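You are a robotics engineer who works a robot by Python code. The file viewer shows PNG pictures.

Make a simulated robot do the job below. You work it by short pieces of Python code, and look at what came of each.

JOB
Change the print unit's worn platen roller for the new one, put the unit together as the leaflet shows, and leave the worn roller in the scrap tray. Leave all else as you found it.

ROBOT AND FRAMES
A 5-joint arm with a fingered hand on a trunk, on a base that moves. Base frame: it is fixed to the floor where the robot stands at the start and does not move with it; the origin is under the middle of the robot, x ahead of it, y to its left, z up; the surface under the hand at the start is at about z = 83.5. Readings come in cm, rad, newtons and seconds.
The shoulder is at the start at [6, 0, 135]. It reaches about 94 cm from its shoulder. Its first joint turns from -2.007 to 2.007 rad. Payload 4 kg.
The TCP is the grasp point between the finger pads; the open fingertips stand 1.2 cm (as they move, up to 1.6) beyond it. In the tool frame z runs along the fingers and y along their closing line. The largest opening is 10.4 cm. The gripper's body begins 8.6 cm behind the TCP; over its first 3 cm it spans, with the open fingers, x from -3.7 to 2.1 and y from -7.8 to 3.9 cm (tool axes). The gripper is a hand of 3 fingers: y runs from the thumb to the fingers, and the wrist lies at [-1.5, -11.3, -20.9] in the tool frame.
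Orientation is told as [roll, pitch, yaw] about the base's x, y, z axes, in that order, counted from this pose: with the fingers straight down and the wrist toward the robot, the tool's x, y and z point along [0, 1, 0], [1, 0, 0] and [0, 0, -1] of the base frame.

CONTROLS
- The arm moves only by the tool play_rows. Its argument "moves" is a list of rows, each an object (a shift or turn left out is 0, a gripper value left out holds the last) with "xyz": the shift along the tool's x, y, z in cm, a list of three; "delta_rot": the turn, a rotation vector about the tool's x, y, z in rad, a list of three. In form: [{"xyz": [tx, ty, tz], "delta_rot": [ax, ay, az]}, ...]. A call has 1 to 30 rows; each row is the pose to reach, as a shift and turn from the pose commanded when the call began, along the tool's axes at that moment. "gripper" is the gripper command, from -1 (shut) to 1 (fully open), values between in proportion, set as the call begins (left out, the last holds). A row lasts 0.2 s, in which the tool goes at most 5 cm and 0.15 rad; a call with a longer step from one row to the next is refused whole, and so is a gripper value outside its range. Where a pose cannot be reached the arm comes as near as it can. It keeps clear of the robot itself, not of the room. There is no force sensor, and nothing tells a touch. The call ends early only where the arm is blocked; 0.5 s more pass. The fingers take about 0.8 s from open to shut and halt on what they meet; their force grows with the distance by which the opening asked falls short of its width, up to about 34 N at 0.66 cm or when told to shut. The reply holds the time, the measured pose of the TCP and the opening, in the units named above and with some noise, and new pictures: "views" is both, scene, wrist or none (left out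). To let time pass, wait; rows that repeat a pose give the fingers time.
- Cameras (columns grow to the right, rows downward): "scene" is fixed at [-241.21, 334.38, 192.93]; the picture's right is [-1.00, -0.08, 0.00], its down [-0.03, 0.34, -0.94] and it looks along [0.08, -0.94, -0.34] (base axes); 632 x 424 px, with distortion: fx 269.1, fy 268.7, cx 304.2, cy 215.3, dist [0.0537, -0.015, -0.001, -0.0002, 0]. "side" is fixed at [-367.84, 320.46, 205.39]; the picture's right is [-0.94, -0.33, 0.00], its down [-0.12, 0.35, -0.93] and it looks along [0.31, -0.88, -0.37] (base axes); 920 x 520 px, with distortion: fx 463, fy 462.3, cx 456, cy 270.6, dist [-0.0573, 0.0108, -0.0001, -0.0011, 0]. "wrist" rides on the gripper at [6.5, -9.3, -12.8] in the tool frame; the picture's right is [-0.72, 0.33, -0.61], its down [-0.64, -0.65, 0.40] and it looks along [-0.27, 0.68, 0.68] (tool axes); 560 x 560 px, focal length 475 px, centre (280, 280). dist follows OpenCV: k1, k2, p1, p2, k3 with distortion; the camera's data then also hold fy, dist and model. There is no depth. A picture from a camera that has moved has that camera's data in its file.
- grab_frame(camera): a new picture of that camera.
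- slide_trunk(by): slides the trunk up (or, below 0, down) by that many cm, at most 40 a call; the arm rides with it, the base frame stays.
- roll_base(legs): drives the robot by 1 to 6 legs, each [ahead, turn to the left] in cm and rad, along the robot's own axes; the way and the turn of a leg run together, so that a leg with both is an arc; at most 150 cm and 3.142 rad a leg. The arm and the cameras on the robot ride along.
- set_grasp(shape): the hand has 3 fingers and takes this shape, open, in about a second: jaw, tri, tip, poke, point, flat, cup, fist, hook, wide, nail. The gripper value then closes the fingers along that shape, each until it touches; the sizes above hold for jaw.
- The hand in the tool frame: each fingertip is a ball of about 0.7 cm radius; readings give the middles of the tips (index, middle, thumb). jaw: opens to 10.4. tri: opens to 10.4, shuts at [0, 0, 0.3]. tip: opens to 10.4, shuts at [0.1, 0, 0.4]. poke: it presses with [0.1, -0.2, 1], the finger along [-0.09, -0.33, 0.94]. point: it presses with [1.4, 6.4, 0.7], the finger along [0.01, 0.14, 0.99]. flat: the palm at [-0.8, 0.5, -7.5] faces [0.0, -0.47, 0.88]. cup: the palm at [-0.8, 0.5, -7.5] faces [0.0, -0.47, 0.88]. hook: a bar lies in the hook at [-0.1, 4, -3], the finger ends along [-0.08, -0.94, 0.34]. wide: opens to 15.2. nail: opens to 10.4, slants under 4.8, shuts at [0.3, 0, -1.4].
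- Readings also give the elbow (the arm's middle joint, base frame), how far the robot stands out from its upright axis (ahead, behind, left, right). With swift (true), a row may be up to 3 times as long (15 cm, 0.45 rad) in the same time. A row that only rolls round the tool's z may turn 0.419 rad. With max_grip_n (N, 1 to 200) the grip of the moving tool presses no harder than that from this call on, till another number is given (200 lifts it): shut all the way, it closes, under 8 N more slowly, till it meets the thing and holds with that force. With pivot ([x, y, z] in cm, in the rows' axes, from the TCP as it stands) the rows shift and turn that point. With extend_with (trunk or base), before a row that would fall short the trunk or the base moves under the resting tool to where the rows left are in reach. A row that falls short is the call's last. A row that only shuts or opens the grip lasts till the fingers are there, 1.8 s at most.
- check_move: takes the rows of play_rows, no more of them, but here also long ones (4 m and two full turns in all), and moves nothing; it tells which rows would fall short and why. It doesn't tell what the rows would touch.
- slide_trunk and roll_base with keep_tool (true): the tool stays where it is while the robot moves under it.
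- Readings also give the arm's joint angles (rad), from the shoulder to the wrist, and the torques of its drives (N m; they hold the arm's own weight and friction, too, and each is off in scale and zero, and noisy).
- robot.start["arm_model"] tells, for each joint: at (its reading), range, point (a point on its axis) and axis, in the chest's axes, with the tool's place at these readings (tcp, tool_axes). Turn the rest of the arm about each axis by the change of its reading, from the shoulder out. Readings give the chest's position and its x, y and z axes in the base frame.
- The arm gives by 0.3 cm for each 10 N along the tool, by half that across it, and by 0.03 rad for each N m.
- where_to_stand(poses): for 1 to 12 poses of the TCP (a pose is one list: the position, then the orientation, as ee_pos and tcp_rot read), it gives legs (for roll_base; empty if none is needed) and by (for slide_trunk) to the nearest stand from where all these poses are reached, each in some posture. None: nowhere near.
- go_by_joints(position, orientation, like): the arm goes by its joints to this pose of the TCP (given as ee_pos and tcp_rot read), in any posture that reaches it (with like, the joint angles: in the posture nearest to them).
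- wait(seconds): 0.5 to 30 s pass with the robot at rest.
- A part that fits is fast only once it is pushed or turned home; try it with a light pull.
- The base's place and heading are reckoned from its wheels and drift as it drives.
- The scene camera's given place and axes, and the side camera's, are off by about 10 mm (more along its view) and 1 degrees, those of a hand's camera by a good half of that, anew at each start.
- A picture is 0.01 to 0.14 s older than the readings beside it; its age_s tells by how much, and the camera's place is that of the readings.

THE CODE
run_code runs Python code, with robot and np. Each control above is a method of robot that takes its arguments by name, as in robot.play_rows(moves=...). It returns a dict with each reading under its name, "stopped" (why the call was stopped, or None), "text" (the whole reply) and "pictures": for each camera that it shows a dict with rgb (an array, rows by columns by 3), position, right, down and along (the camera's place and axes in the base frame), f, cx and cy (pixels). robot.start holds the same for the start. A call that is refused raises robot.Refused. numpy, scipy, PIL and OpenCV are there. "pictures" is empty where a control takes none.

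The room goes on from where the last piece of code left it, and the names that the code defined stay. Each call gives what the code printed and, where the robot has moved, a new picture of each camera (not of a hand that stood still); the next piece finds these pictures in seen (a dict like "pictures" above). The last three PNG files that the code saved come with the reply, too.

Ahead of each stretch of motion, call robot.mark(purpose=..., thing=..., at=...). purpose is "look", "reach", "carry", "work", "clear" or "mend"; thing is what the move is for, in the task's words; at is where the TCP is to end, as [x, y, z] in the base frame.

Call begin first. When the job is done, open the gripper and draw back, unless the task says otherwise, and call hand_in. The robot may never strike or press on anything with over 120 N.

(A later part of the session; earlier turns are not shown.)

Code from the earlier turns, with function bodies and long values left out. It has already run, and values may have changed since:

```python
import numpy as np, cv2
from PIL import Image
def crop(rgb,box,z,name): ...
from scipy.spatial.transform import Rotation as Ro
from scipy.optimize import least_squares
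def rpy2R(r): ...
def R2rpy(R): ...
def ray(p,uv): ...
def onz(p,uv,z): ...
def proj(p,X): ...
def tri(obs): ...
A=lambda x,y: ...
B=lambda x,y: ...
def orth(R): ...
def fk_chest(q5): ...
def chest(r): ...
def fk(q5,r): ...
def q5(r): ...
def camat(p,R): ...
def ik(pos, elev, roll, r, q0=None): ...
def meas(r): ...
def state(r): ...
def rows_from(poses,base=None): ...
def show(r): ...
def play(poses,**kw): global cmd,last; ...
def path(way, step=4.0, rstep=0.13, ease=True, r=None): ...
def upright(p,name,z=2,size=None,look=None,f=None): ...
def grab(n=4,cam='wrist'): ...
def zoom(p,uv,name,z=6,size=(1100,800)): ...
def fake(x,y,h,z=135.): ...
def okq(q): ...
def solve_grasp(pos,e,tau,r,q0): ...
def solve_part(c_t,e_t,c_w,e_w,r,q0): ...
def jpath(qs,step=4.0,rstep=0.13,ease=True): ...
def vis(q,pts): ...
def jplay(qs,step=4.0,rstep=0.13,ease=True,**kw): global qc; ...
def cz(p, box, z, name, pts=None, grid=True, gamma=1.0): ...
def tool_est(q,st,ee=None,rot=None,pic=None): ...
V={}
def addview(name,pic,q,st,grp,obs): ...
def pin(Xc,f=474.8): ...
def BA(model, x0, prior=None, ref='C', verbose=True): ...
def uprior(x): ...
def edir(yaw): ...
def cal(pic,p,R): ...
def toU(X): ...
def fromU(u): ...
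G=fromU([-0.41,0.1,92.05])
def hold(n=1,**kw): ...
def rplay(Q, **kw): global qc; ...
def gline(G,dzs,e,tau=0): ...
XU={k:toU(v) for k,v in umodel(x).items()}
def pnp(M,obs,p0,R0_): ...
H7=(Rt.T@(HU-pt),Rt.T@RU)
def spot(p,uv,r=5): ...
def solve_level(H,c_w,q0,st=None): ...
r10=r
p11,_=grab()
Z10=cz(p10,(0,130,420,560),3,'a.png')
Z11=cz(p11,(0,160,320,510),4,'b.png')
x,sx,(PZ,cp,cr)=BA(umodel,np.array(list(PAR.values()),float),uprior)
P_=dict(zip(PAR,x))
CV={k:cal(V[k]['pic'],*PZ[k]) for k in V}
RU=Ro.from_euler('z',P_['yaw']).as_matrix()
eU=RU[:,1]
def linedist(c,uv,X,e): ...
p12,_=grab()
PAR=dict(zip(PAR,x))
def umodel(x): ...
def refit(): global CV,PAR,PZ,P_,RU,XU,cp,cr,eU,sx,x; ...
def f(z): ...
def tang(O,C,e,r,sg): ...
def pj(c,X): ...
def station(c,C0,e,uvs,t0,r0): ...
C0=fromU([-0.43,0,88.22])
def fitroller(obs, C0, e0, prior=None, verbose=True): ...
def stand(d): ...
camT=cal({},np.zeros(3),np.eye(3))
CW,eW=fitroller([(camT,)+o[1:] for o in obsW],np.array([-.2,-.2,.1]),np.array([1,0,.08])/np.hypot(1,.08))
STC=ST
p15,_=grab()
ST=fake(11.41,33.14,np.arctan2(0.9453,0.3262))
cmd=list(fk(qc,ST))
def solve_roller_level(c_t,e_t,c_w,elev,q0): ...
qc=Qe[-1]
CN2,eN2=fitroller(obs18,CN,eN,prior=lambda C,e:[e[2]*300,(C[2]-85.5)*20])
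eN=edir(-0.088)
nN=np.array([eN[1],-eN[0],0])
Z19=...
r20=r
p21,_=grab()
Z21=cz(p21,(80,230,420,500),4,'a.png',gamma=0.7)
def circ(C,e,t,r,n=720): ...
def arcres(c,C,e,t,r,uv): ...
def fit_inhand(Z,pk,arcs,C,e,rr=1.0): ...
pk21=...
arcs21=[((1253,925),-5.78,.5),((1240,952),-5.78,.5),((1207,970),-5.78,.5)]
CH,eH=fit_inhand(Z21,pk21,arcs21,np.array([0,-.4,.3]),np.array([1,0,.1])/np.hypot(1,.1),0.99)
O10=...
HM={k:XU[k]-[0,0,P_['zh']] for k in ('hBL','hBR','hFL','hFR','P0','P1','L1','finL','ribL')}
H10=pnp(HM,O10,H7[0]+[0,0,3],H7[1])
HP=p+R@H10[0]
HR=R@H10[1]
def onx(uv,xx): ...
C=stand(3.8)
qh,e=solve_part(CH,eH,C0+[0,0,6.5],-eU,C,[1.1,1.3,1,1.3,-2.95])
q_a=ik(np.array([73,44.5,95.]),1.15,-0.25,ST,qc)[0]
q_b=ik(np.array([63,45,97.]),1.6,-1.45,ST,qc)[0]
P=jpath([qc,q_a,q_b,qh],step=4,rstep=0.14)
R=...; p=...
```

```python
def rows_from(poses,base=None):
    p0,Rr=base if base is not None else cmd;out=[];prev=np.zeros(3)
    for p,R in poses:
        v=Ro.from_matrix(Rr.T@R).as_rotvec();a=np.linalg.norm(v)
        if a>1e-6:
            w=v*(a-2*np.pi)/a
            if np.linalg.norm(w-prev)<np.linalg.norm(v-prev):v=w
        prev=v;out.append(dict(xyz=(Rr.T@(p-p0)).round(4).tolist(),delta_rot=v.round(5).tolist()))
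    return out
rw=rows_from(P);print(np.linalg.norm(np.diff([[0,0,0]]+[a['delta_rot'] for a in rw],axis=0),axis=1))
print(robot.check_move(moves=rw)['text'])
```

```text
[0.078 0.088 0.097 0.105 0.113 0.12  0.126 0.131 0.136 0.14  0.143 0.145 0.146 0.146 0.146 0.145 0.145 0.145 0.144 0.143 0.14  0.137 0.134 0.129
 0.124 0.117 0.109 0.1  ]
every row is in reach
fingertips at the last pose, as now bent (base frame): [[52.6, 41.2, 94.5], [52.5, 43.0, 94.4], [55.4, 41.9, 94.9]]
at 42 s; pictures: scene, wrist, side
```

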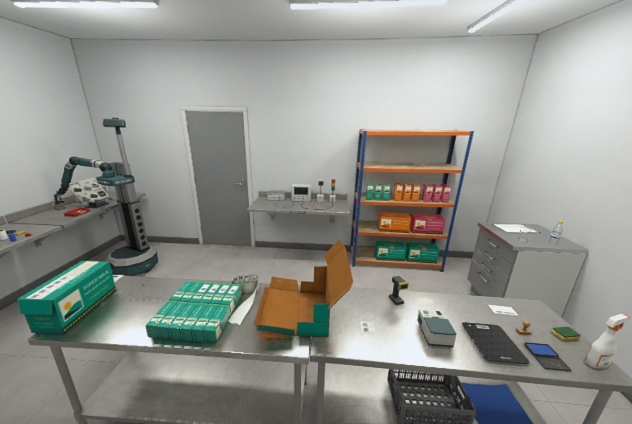

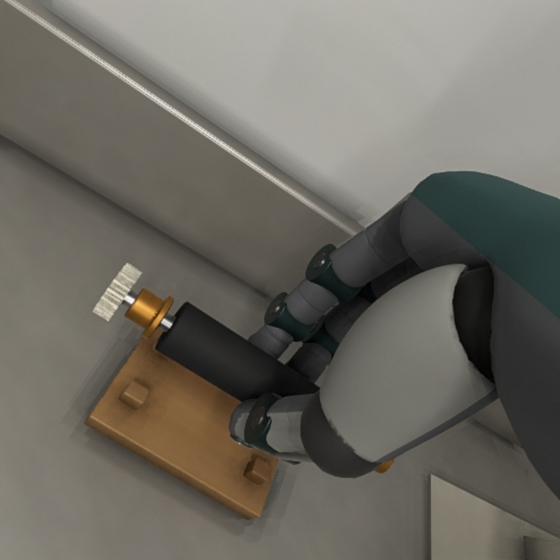

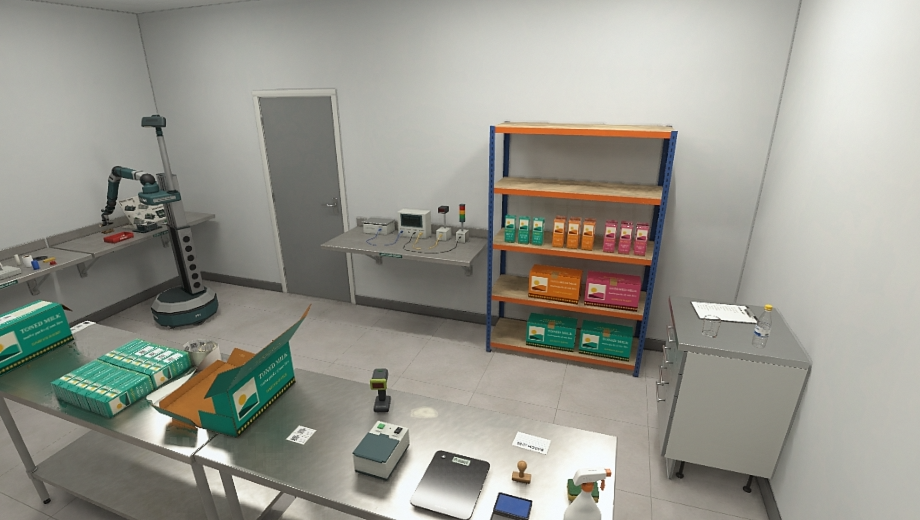

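```python
robot.mark(purpose='carry',thing='new platen roller to the print unit',at=fk(solve_part(CH,eH,C0,-eU,stand(3.8),qh)[0],stand(3.8))[0].tolist())
r=play(P);qc=qh.copy();print(q5(r)-qc,r['fingertips']);p22,_=grab();r22=r
Image.fromarray(p22['rgb']).save('a.png')
if r['stopped'] is None and np.abs(q5(r)-qc).max()<0.03:
    r=robot.roll_base(legs=[[-17.4,0]]);last=r;show(r);print(r['chest axes'],r['fingertips'])
    p23,_=grab();r23=r
    Z23=cz(p23,(0,130,440,560),3,'b.png',gamma=0.8)
```

```text
t 48.2 stopped None pos [53.38, 41.89, 95.03] rot [0.099, 0.139, 3.116] w 1.2 q [ 1.101  1.068  1.669  0.918 -2.941] tq [  0.12 -27.04  -2.87   0.92  -0.02] chest [11.4, 32.78, 135.13] base [11.2, 32.74, 1.238]
   err [-0.074 -0.296  0.06 ] [-0.001  0.    -0.004]
[ 0.001  0.001  0.001 -0.003  0.002] [[0.64, 0.92, 0.31], [-1.08, 0.9, 0.3], [0.12, -2.0, 0.36]]
t 49.8 stopped None pos [47.72, 25.61, 94.85] rot [0.101, 0.139, 3.115] w 1.19 q [ 1.101  1.068  1.667  0.918 -2.939] tq [  0.36 -27.03  -2.95   0.92   0.06] chest [5.73, 16.61, 134.93] base [5.46, 16.59, 1.234]
[[0.3265, 0.9452, -0.0013], [-0.9452, 0.3265, 0.0001], [0.0005, 0.0012, 1.0]] [[0.64, 0.92, 0.31], [-0.96, 0.93, 0.32], [0.02, -2.02, 0.31]]
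at 50 s; pictures: scene, wrist, side, a.png, b.png
```

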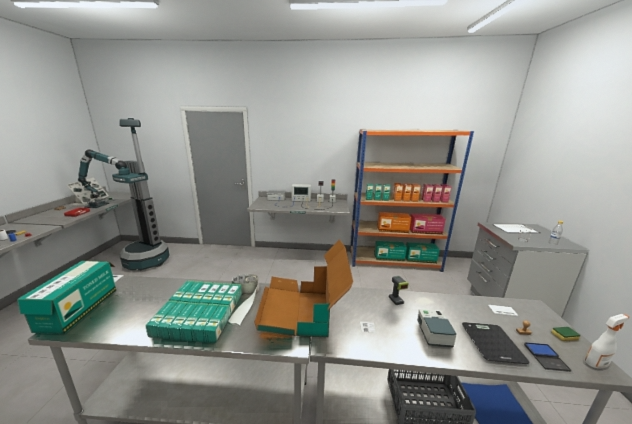

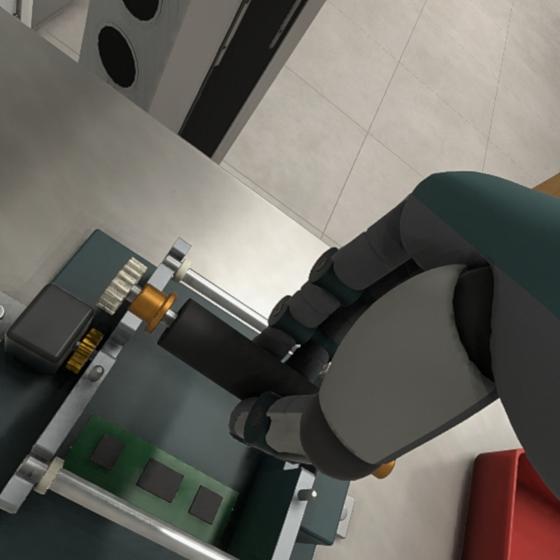

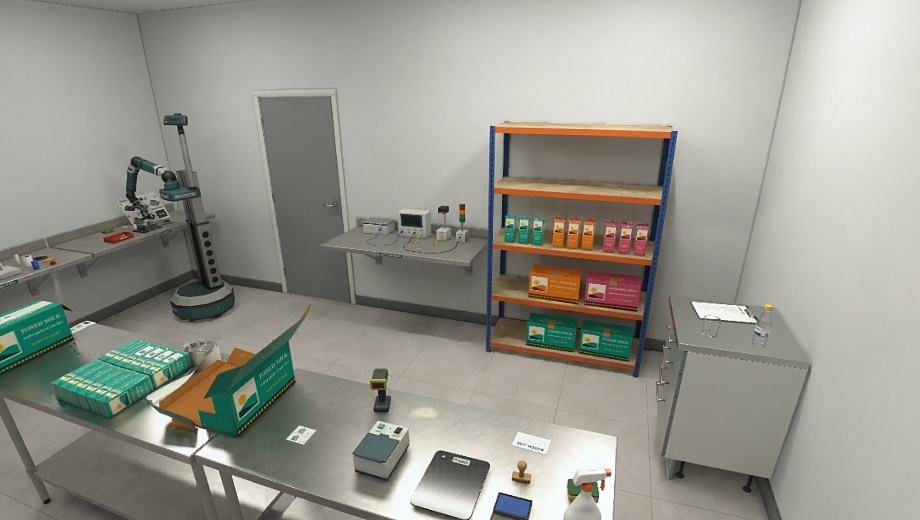

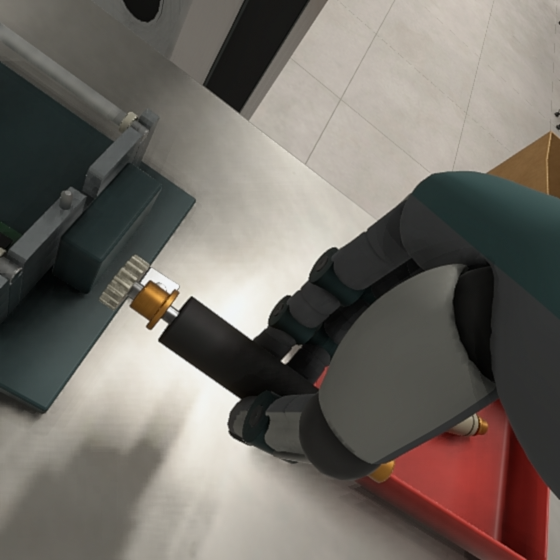

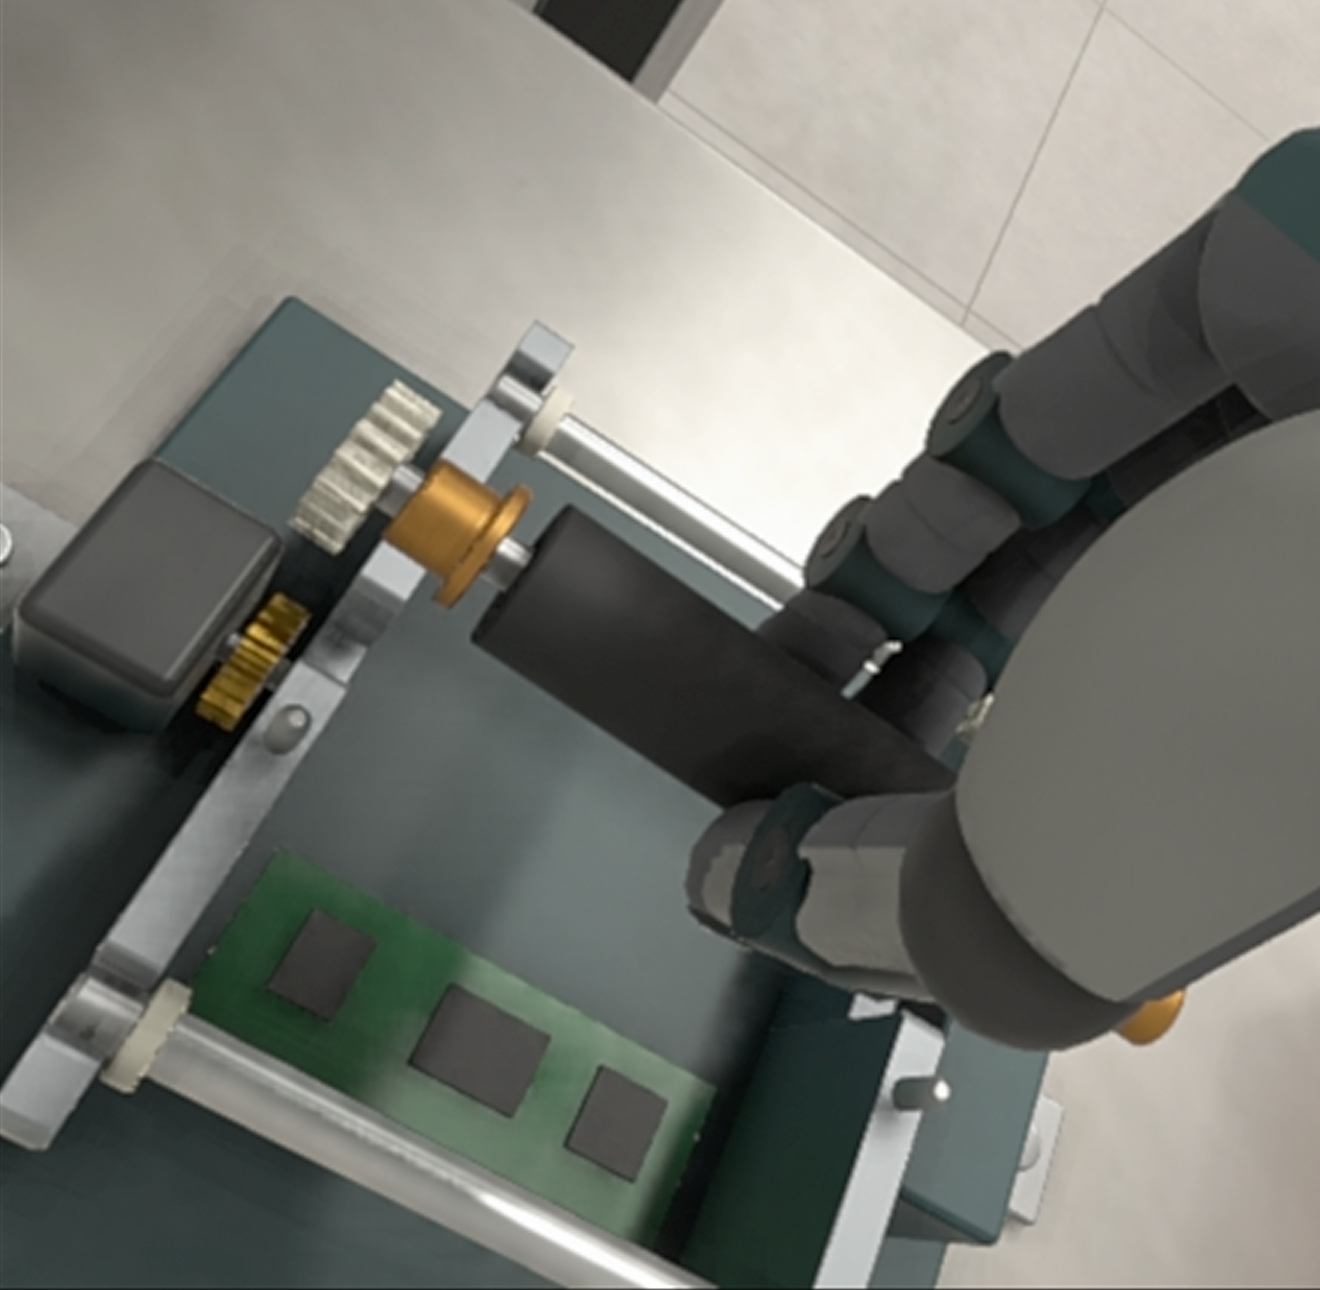

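```python
ST=fake(5.70,16.6,np.arctan2(0.9452,0.3265));STD=ST;cmd=list(fk(qc,ST))
Za=cz(p23,(40,220,220,400),7,'a.png',gamma=0.8);Zb=cz(p23,(0,400,370,560),4,'b.png',gamma=0.8)
```

```text
at 50 s; pictures: a.png, b.png
```

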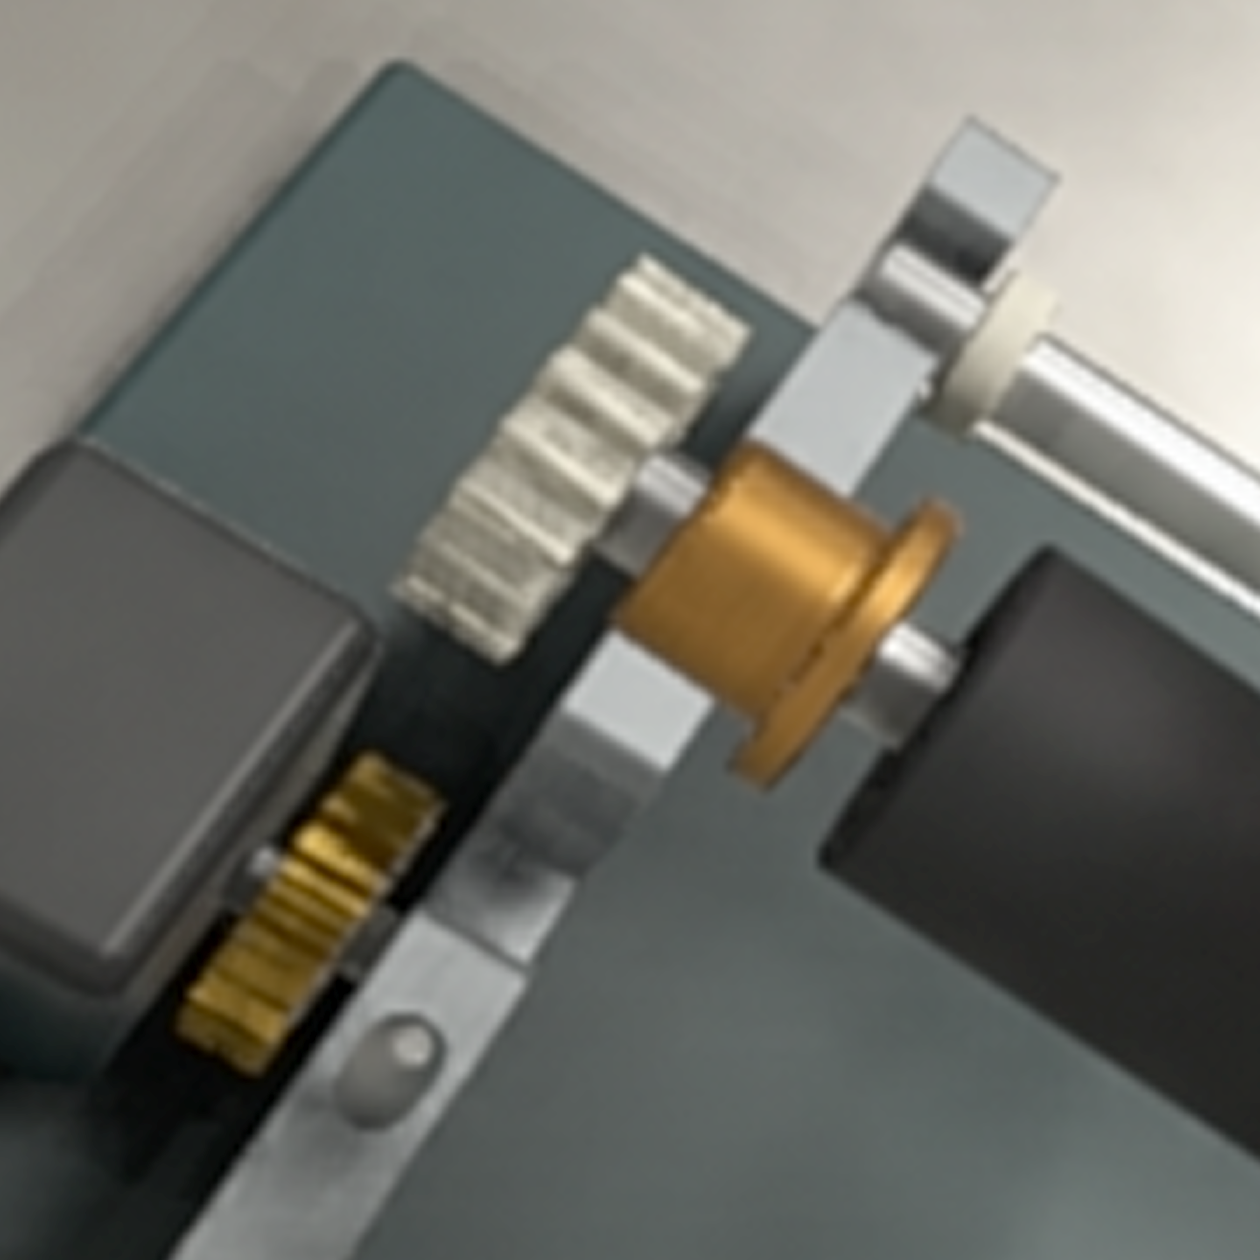

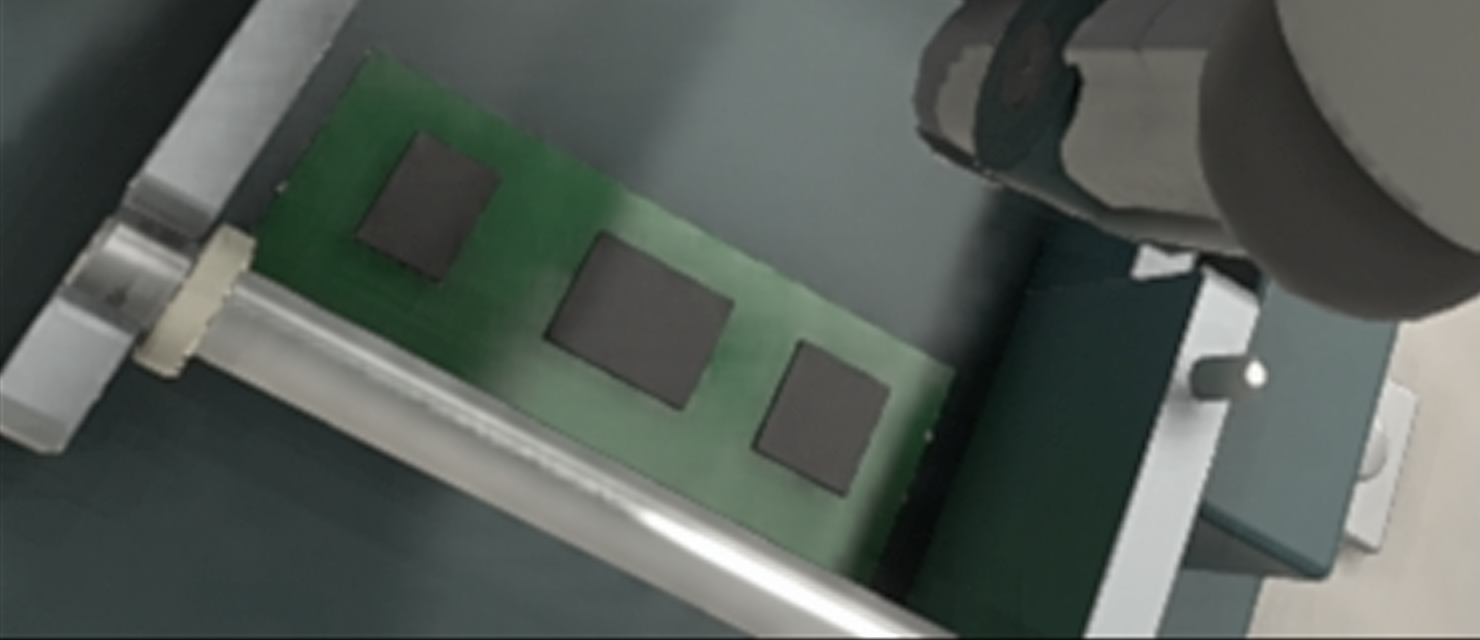

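```python
O23={k:Za(*v) for k,v in dict(bFR=(398,56),cFR=(995,355),pinR=(415,1045),sRFo=(565,704),sRFi=(666,768),sRBo=(420,915),sRBi=(522,975),fpRo=(970,116),fpRi=(1059,177)).items()}
O23.update({k:Zb(*v) for k,v in dict(cBR=(196,301),pinL=(1255,374),sLBi=(1203,270),sLBo=(1258,300),k5=(360,232),k4=(436,278),k3=(549,333),k2=(681,403),k1=(756,443),k0=(843,490)).items()})
V['p11']['obs'].update({k:Z11(*v) for k,v in dict(k0=(411,356),k1=(487,406),k2=(549,443),k3=(652,510),k4=(729,558),k5=(786,598)).items()})
addview('p23',p23,q5(r23),ST,'D',O23)
PAR.update(fpu=-6.95,kz=84.9,**{f'k{i}u':3.2 for i in range(6)},**{f'k{i}v':v for i,v in enumerate((3.5,2.2,1,-1,-2.4,-3.5))})
um3=umodel
def umodel(x):
    X=um3(x);P=dict(zip(PAR,x));c,s_=np.cos(P['yaw']),np.sin(P['yaw'])
    W=lambda u,v,z:np.array([P['x']+c*u-s_*v,P['y']+s_*u+c*v,z])
    for i in range(6):X[f'k{i}']=W(P[f'k{i}u'],P[f'k{i}v'],P['kz'])
    X['fpRo']=W(P['fpu'],-P['svo'],P['sz']);X['fpRi']=W(P['fpu'],-P['svi'],P['sz'])
    return X
refit()
```

```text
cost 67.04701238139178 mount [ 0.224 -0.552 -0.797  0.008 -0.007  0.014] +- [0.077 0.138 0.135 0.003 0.003 0.004] drift {'D': array([ 0.263,  0.076, -0.002]), 'S0': array([0.071, 0.087, 0.023])}
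p2 [ 0.001  0.001 -0.023 -0.001 -0.001  0.   ] {'L1': [-1.1, 0.6]}
p3 [-0.019 -0.042 -0.001 -0.001  0.    -0.   ] {}
p4 [ 0.066  0.08   0.076  0.001 -0.     0.001] {'pinR': [1.3, 0.5]}
p5 [-0.052 -0.011 -0.007  0.001  0.    -0.001] {}
p6 [ 0.004  0.031  0.005  0.001 -0.     0.   ] {}
p7 [ 0.029 -0.034  0.018  0.001  0.    -0.001] {'hFR': [-0.3, 1.0]}
p8 [-0.022  0.031  0.02   0.001  0.     0.   ] {}
p11 [-0.051 -0.058 -0.032 -0.001 -0.001  0.001] {'pinR': [0.3, -1.2]}
p12 [ 0.043  0.007 -0.003 -0.     0.    -0.   ] {'pinL': [-0.8, 0.9], 'sRFo': [0.1, 1.3]}
p23 [ 0.003  0.001 -0.042 -0.     0.    -0.   ] {'sRFo': [-0.4, 1.2], 'sRBi': [1.1, 0.1], 'sLBi': [1.4, 0.9]}
{'x': (48.587, 0.134), 'y': (25.642, 0.064), 'yaw': (0.021, 0.005), 'zh': (90.15, 0.162), 'hw': (2.192, 0.015), 'hl': (6.199, 0.032), 'zb': (84.447, 0.176), 'bw': (7.92, 0.045), 'bl': (9.928, 0.048), 'bu': (0.568, 0.038), 'pu': (1.336, 0.032), 'pv': (5.421, 0.028), 'pz': (90.567, 0.161), 'zt': (92.748, 0.162), 'P0u': (-0.763, 0.042), 'P0v': (1.248, 0.021), 'P1u': (-0.034, 0.044), 'P1v': (1.256, 0.022), 'L1u': (-0.708, 0.043), 'L1v': (-1.376, 0.027), 'cBu': (5.221, 0.043), 'cBz': (88.937, 0.161), 'cv': (4.71, 0.024), 'cFu': (-5.467, 0.037), 'cFz': (88.971, 0.17), 'lx': (63.938, 0.202), 'ly': (27.903, 0.102), 'lz': (83.771, 0.195), 'boxu': (-3.279, 0.056), 'boxv': (8.081, 0.041), 'boxz': (88.794, 0.195), 'finu': (0.846, 0.096), 'finv': (4.352, 0.027), 'finz': (90.763, 0.212), 'ribu': (-1.966, 0.084), 'ribv': (4.346, 0.027), 'ribz': (90.581, 0.23), 'postu': (6.626, 0.089), 'postv': (5.767, 0.031), 'postz': (89.525, 0.176), 'su': (-0.45, 0.029), 'sw': (0.774, 0.009), 'svi': (5.036, 0.027), 'svo': (5.769, 0.03), 'sz': (89.518, 0.161), 'l0u': (-1.402, 0.106), 'l0v': (-1.787, 0.067), 'l0z': (88.836, 0.291), 'l1u': (-1.415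, 0.106), 'l1v': (-2.863, 0.078), 'l1z': (88.912, 0.291), 'pcu': (4.16, 0.092), 'pcv': (4.324, 0.029), 'pcz': (84.976, 0.21), 'fpu': (-6.7, 0.054), 'kz': (84.845, 0.175), 'k0u': (3.551, 0.043), 'k1u': (3.535, 0.043), 'k2u': (3.54, 0.042), 'k3u': (3.528, 0.042), 'k4u': (3.563, 0.042), 'k5u': (3.503, 0.043), 'k0v': (3.546, 0.032), 'k1v': (2.218, 0.029), 'k2v': (1.119, 0.027), 'k3v': (-0.778, 0.027), 'k4v': (-2.286, 0.028), 'k5v': (-3.374, 0.031)}
at 50 s; pictures: none, as the robot has not moved
```

```python
def shift_stand(st,g):
    c=np.array(st['chest position']);h=np.arctan2(st['chest axes'][0][1],st['chest axes'][0][0]);return fake(c[0]+g[0],c[1]+g[1],h+g[2],c[2])
ST=shift_stand(STD,[0.263,0.076,-0.002]);cmd=list(fk(qc,ST))
print(PZ['p23'][0]-fk(q5(r23),ST)[0])
camT=cal({},np.zeros(3),np.eye(3))
I=lambda a,b:(a,b)
pk23=[(Za(1050,541),4.29,'r'),(Za(816,862),4.29,'r'),(Z23(758,626),None,'r'),(Z23(950,778),None,'r'),(Z23(600,724),None,'r'),(Z23(722,807),None,'r'),(Za(947,503),4.78,.81),(Za(748,783),4.78,.81),(Za(752,440),5.78,.5),(Za(612,618),5.78,.5)]
arcs23=[(Z23(1186,995),-5.78,.5),(Z23(1172,1027),-5.78,.5),(Z23(1140,1045),-5.78,.5)]
for rr in (1.0,0.98,0.96):print(rr,*fit_inhand(I,pk23,arcs23,CH,eH,rr))
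C0=fromU([-0.45,0,88.2])
CH,eH=fit_inhand(I,pk23,arcs23,CH,eH,0.99)
q,e=solve_part(CH,eH,C0+[0,0,2.3],-eU,ST,qc);print(q,e,R2rpy(fk(q,ST)[1]))
```

```text
[ 0.003 -0.002 -0.042]
 res [ 0.3 -0.8 -0.4 -0.   2.5 -3.7 -1.6 -1.5  0.5  0.9  0.9 -1.3 -0.7  0.4  1.5 -1.7  0.7 -0.2 -0.1] sd [0.01  0.029 0.044 0.005 0.009]
1.0 [-0.074 -0.408  0.222] [0.995 0.004 0.101]
 res [ 0.4 -0.5 -0.  -0.   2.9 -3.2 -1.3 -1.   0.7  0.7  0.7 -1.  -0.9  0.   1.1 -1.7  0.6 -0.3  0. ] sd [0.01  0.03  0.045 0.005 0.008]
0.98 [-0.056 -0.478  0.113] [ 0.997 -0.009  0.082]
 res [ 0.5 -0.2  0.3 -0.   3.3 -2.8 -0.9 -0.5  0.9  0.5  0.6 -0.6 -1.1 -0.3  0.6 -1.6  0.6 -0.4  0.1] sd [0.011 0.03  0.045 0.005 0.008]
0.96 [-0.035 -0.552 -0.   ] [ 0.998 -0.021  0.064]
 res [ 0.4 -0.7 -0.2 -0.   2.7 -3.5 -1.5 -1.2  0.6  0.8  0.8 -1.1 -0.8  0.2  1.3 -1.7  0.7 -0.2 -0.1] sd [0.01  0.029 0.044 0.005 0.008]
[ 1.105  1.293  1.387  1.177 -3.002] 1.690342340220695e-14 [ 0.092 -0.064 -3.123]
at 50 s; pictures: none, as the robot has not moved
```

```python
from scipy.ndimage import map_coordinates,gaussian_filter
def edge_search(img,uv,n,rng=3.0,tw=1.5):
    t=np.array([-n[1],n[0]]);ss=np.arange(-rng-1,rng+1.01,0.25)
    prof=np.zeros((len(ss),3))
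    for w in np.linspace(-tw,tw,5):
        P=uv+np.outer(ss,n)+w*t-0.5
        prof+=np.stack([map_coordinates(img[...,c],[P[:,1],P[:,0]],order=1) for c in range(3)],1)/5
    g=np.linalg.norm(prof[4:]-prof[:-4],axis=1);s2=ss[2:-2];i=int(g.argmax())
    lo,hi=max(i-4,0),min(i+5,len(g));w=np.clip(g[lo:hi]-0.4*g[i],0,None)
    return (s2[lo:hi]*w).sum()/max(w.sum(),1e-9),g[i]
def roller_samples(c,C,e,dims,spec):
    out=[];O=c['position']
    for kind,a in spec:
        if kind=='sil':
            key,sg,ts=a
            for t in ts:
                P=pj(c,np.array([tang(O,C+t*e,e,dims[key],sg),tang(O,C+(t+.1)*e,e,dims[key],sg)]));d=P[1]-P[0];d/=np.linalg.norm(d);out.append((P[0],np.array([-d[1],d[0]])))
        else:
            t,key,ths=a;t=dims[t] if isinstance(t,str) else t
            d=O-(C+t*e);d-=(d@e)*e;d/=np.linalg.norm(d);b=np.cross(e,d)
            for th in ths:
                P=pj(c,np.array([C+t*e+dims[key]*(np.cos(h)*d+np.sin(h)*b) for h in (th,th+.02)]));dd=P[1]-P[0];dd/=np.linalg.norm(dd);out.append((P[0],np.array([-dd[1],dd[0]])))
    return out
def autoroller(views,C0_,e0,dims,free=(),prior=None,name=None,box=(80,230,420,500),iters=(3.5,2.5,2.0)):
    a=np.cross(e0,[0,0,1.]);a/=np.linalg.norm(a);b=np.cross(e0,a);z=np.r_[np.zeros(5),[dims[k] for k in free]]
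    def un(z):
        e=e0+z[3]*a+z[4]*b;d=dict(dims);d.update(zip(free,z[5:]));return C0_+z[:3],e/np.linalg.norm(e),d
    for rng in iters:
        C,e,d=un(z);T=[]
        for c,img,spec in views:
            im=img.astype(float);tt=[]
            for uv,n in roller_samples(c,C,e,d,spec):
                o,g=edge_search(im,uv,n,rng);tt.append((uv+o*n,min(g/15,1.)))
            T.append(tt)
        def f(z):
            C,e,d=un(z);r=[]
            for (c,img,spec),tt in zip(views,T):
                r+=[(P-uv)@n*w for (uv,n),(P,w) in zip(roller_samples(c,C,e,d,spec),tt)]
            if prior:r+=list(prior(C,e))
            return np.array(r)
        o=least_squares(f,z,loss='cauchy',f_scale=0.4);z=o.x
    C,e,d=un(z);sd_=np.sqrt(np.diag(np.linalg.pinv(o.jac.T@o.jac)))*0.3
    print('C',C,'e',e,{k:round(d[k],3) for k in free},'sd',sd_,'rms',np.sqrt(np.median(o.fun**2)).round(2))
    if name:
        c,img,spec=views[0];cz({'rgb':img},box,4,name,pts=np.array([u for u,n in roller_samples(c,C,e,d,spec)])-.5,gamma=0.75)
    return C,e,d,o.fun
DIM=dict(r=1.0,rb=0.5,rf=0.8,tb=5.8,tbn=-5.8,tr=4.3,rs=0.25,tg=6.9)
SPEC=[('sil',('r',1,np.linspace(-1.4,4.0,12))),('sil',('r',-1,np.linspace(0.9,4.0,8))),('sil',('rb',1,[5.15,5.3,5.45,5.6])),('sil',('rb',-1,[5.15,5.3,5.45,5.6])),('arc',('tb','rb',[-1.1,-.8,.8,1.1])),('arc',('tbn','rb',[-1.3,-1.0,-.7,-.4,-.1]))]
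cz(p22,(80,230,420,500),4,'a.png',pts=np.array([u for u,n in roller_samples(camT,CH,eH,DIM,SPEC)])-.5,gamma=.75);
```

```text
at 50 s; pictures: a.png
```

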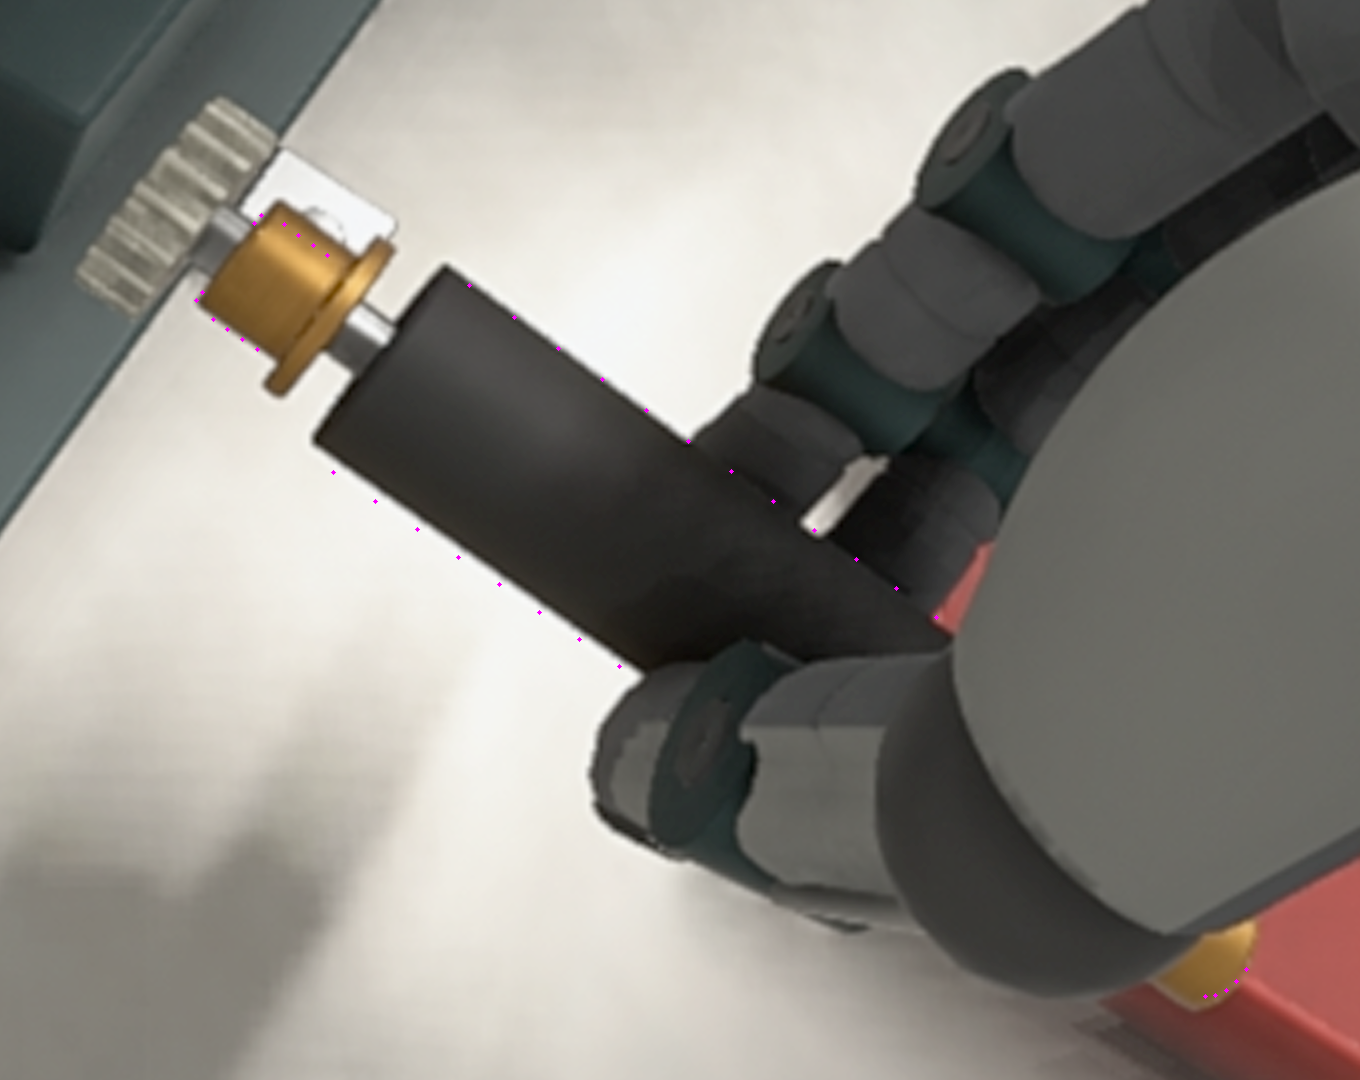

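```python
SP11=[('sil',('r',1,np.linspace(-4,4,16))),('sil',('r',-1,np.linspace(-4,4,16))),('arc',('tb','rb',[0,.4,.8,-.4])),('arc',('tbn','rb',[0,.4,.8,-.4]))]
SP12=[('sil',('r',1,np.linspace(-1,4,10))),('sil',('r',-1,np.linspace(1,4,8)))]
Cw,ew,dw,_=autoroller([(CV['p11'],p11['rgb'],SP11),(CV['p12'],p12['rgb'],SP12)],C0,eU,DIM,free=('r',),prior=lambda C,e:[(toU(C)[0]+0.45)*100,e[2]*300]);print(toU(Cw))
SP14=[('sil',('r',1,np.linspace(-1.2,4.0,12))),('sil',('r',-1,np.linspace(1.5,4.0,8))),('sil',('rb',1,[5.15,5.3,5.45,5.6])),('sil',('rb',-1,[5.15,5.3,5.45,5.6])),('arc',('tb','rb',[-1.1,-.8,.8,1.1])),('arc',('tbn','rb',[-1.3,-1.0,-.7,-.4,-.1]))]
autoroller([(camT,p15['rgb'],SP14)],CW,eW,DIM,free=('rb',))
for pic,nm in ((p21,None),(p22,'a.png'),(p23,'b.png')):
    for fr in (('rb',),('r','rb')):
        o_=autoroller([(camT,pic['rgb'],SPEC)],CH,eH,DIM,free=fr,name=nm if len(fr)==1 else None,iters=(5,3,2,2))
```

```text
C [48.139 25.593 88.155] e [-0.023  1.     0.   ] {'r': np.float64(1.014)} sd [0.003 0.015 0.008 0.001 0.001 0.002] rms 0.09
[-0.449 -0.039 88.155]
C [-0.208  0.026  0.383] e [0.996 0.03  0.082] {'rb': np.float64(0.603)} sd [0.007 0.028 0.038 0.005 0.007 0.005] rms 0.13
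C [-0.013 -0.67  -0.156] e [ 0.998 -0.066  0.013] {'rb': np.float64(0.378)} sd [0.017 0.056 0.084 0.007 0.012 0.006] rms 0.25
C [ 0.517 -2.084 -2.245] e [ 0.956 -0.202 -0.213] {'r': np.float64(0.794), 'rb': np.float64(0.286)} sd [0.164 0.383 0.574 0.037 0.058 0.052 0.024] rms 0.31
C [-0.099 -0.223  0.484] e [0.99  0.043 0.133] {'rb': np.float64(0.602)} sd [0.006 0.019 0.029 0.004 0.007 0.004] rms 0.08
C [-0.099 -0.219  0.489] e [0.99  0.043 0.134] {'r': np.float64(1.001), 'rb': np.float64(0.602)} sd [0.007 0.065 0.097 0.013 0.021 0.01  0.009] rms 0.08
C [-0.102 -0.274  0.406] e [0.994 0.002 0.113] {'rb': np.float64(0.595)} sd [0.008 0.019 0.029 0.004 0.006 0.005] rms 0.09
C [-0.09  -0.352  0.29 ] e [ 0.996 -0.012  0.091] {'r': np.float64(0.988), 'rb': np.float64(0.586)} sd [0.016 0.073 0.109 0.012 0.019 0.011 0.009] rms 0.06
at 50 s; pictures: a.png, b.png
```

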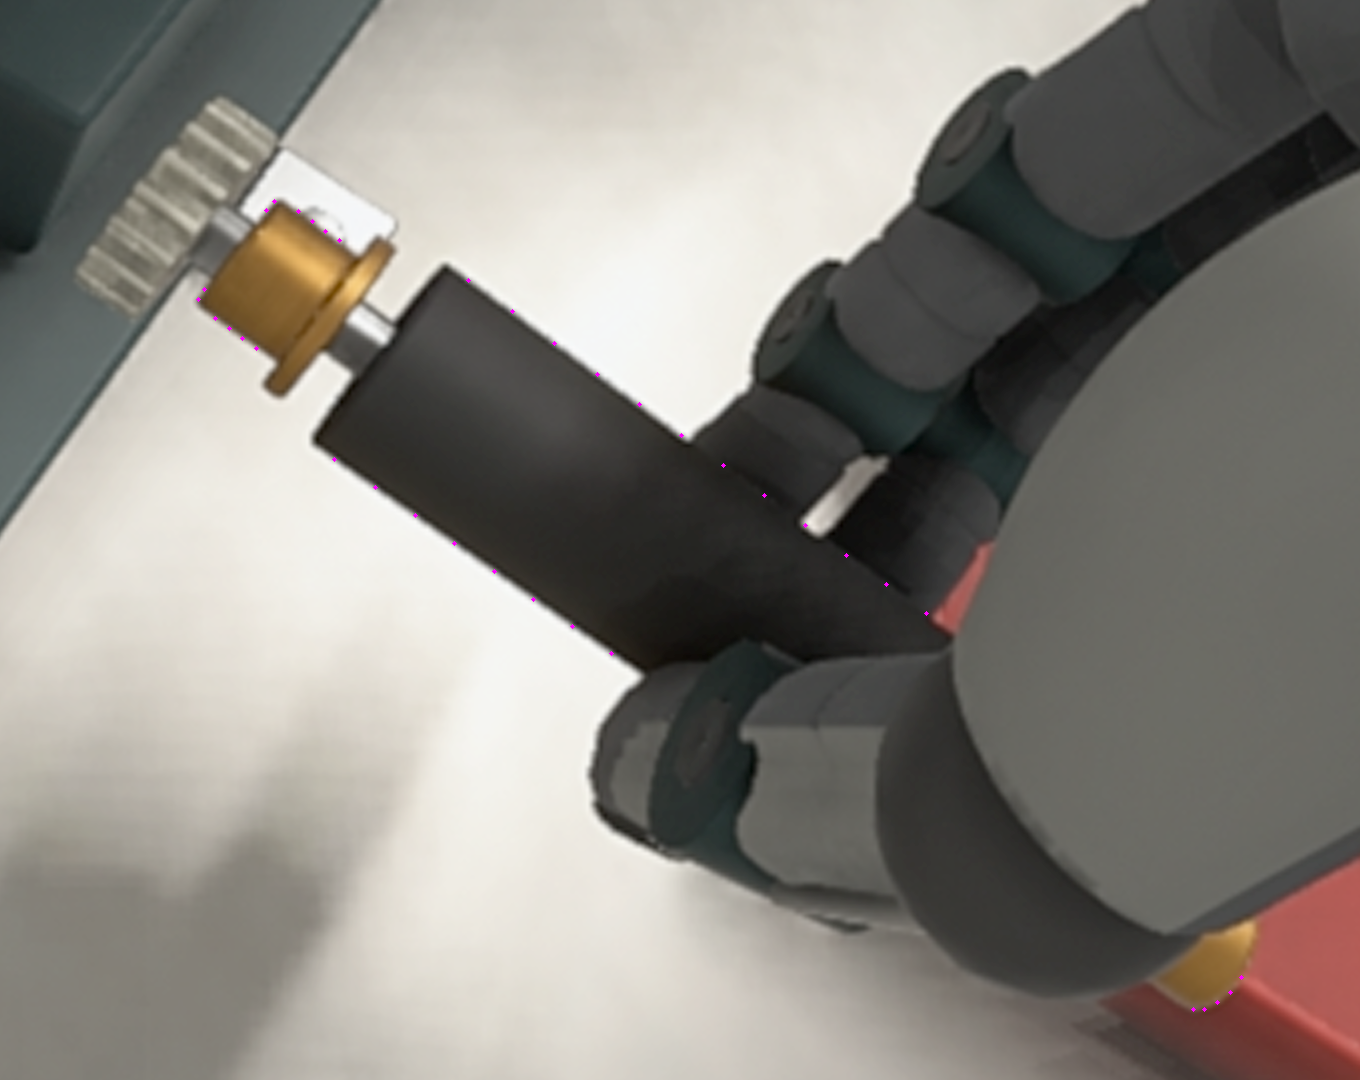

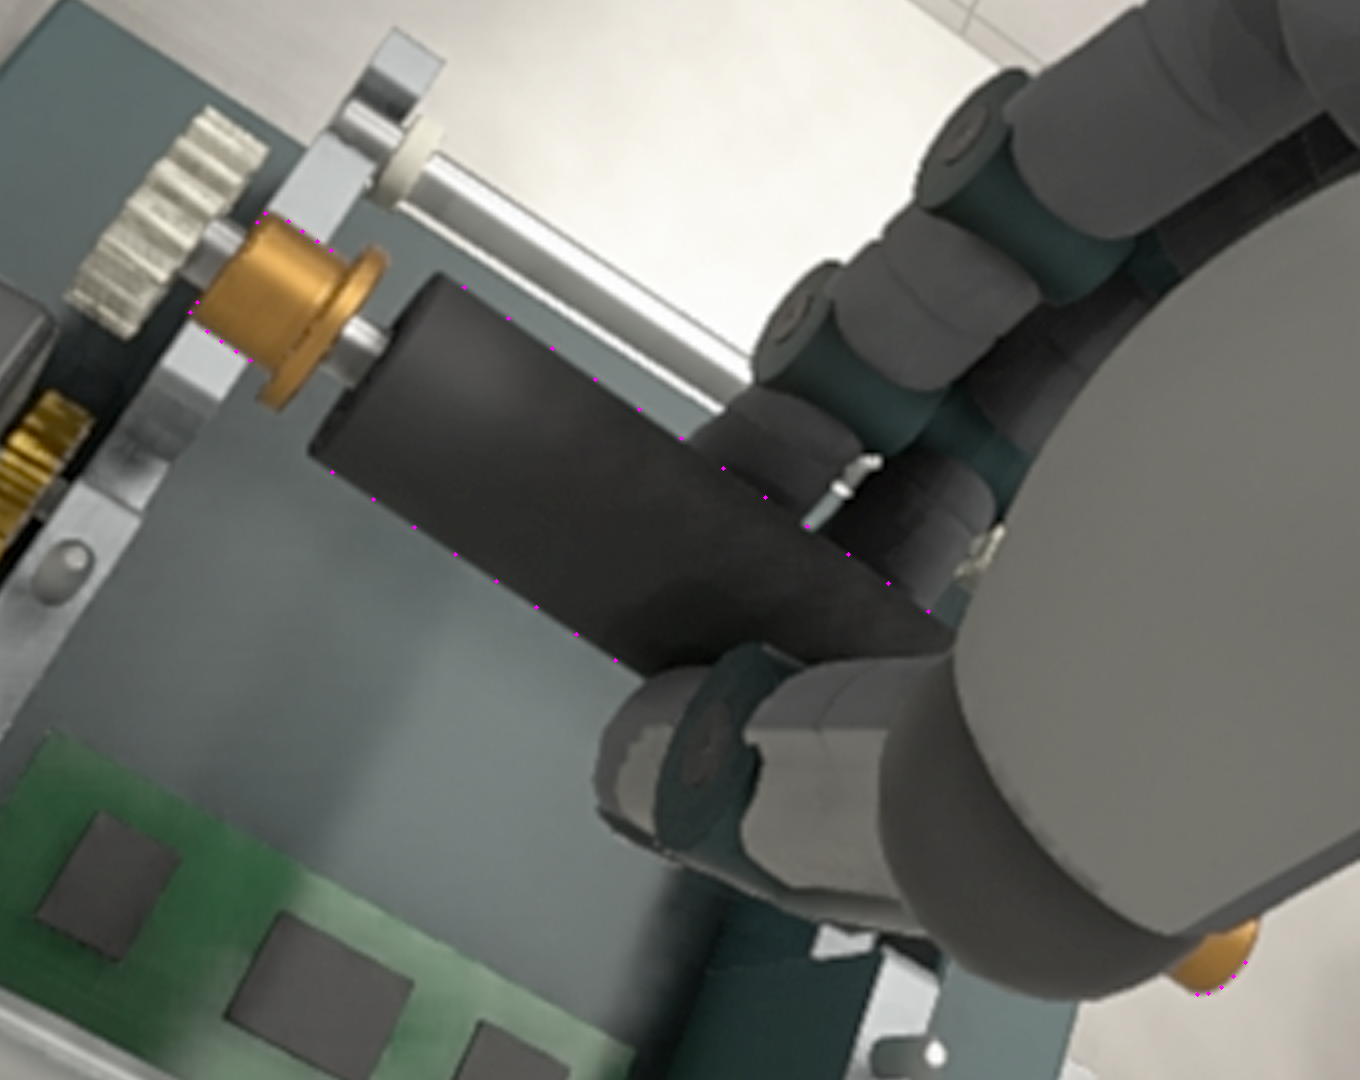

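```python
DIM.update(rb=0.595,tb=5.76,tbn=-5.76,r=0.995)
CH,eH,_,_=autoroller([(camT,p23['rgb'],SPEC)],np.array([-0.095,-0.33,0.33]),np.array([0.995,-0.005,0.1]),DIM)
C0=fromU([-0.45,0,88.18])
def solve_roll(c_t,e_t,c_w,q0,pitch=0.08,wp=1.5):
    def f(q):
        p,R=fk(q,ST);return np.r_[10*(p+R@c_t-c_w),30*(R@e_t+eU),wp*(R[2,1]+np.sin(pitch))]
    o=least_squares(f,q0,bounds=([-3,-3,-3,-3,-2.985],[3,3,3,3,3]));p,R=fk(o.x,ST);print('q',o.x,'rpy',R2rpy(R),'dir err',RU.T@(R@e_t+eU));return o.x
qa=solve_roll(CH,eH,C0+[0,0,3.6],qc);qb=solve_roll(CH,eH,C0+[0,0,2.3],qa)
r=jplay([qa,qb],step=1.5);p24,_=grab();r24=r;print(r['fingertips'])
Z24=cz(p24,(0,130,440,560),3,'a.png',gamma=0.8)
```

```text
C [-0.058 -0.321  0.337] e [0.993 0.005 0.117] {} sd [0.008 0.016 0.025 0.003 0.005] rms 0.09
q [ 1.104  1.312  1.316  1.304 -2.985] rpy [ 0.112 -0.138 -3.135] dir err [-0.02   0.    -0.005]
q [ 1.104  1.347  1.286  1.299 -2.985] rpy [ 0.112 -0.138 -3.135] dir err [-0.02   0.    -0.005]
rows 4
t 50.9 stopped None pos [47.33, 25.39, 90.85] rot [0.117, -0.134, 3.142] w 1.19 q [ 1.107  1.347  1.29   1.292 -2.978] tq [ -0.11 -30.97  -3.03   1.04  -0.03] chest [5.66, 16.49, 135.05] base [5.46, 16.6, 1.234]
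   err [-0.535 -0.224 -0.012] [-0.005 -0.004 -0.006]
   dq [ 0.003 -0.     0.004 -0.007  0.007]  fk-meas [ 0.492  0.056 -0.094]
[[0.64, 0.92, 0.31], [-0.96, 0.93, 0.32], [0.02, -2.02, 0.31]]
at 51 s; pictures: scene, wrist, side, a.png
```

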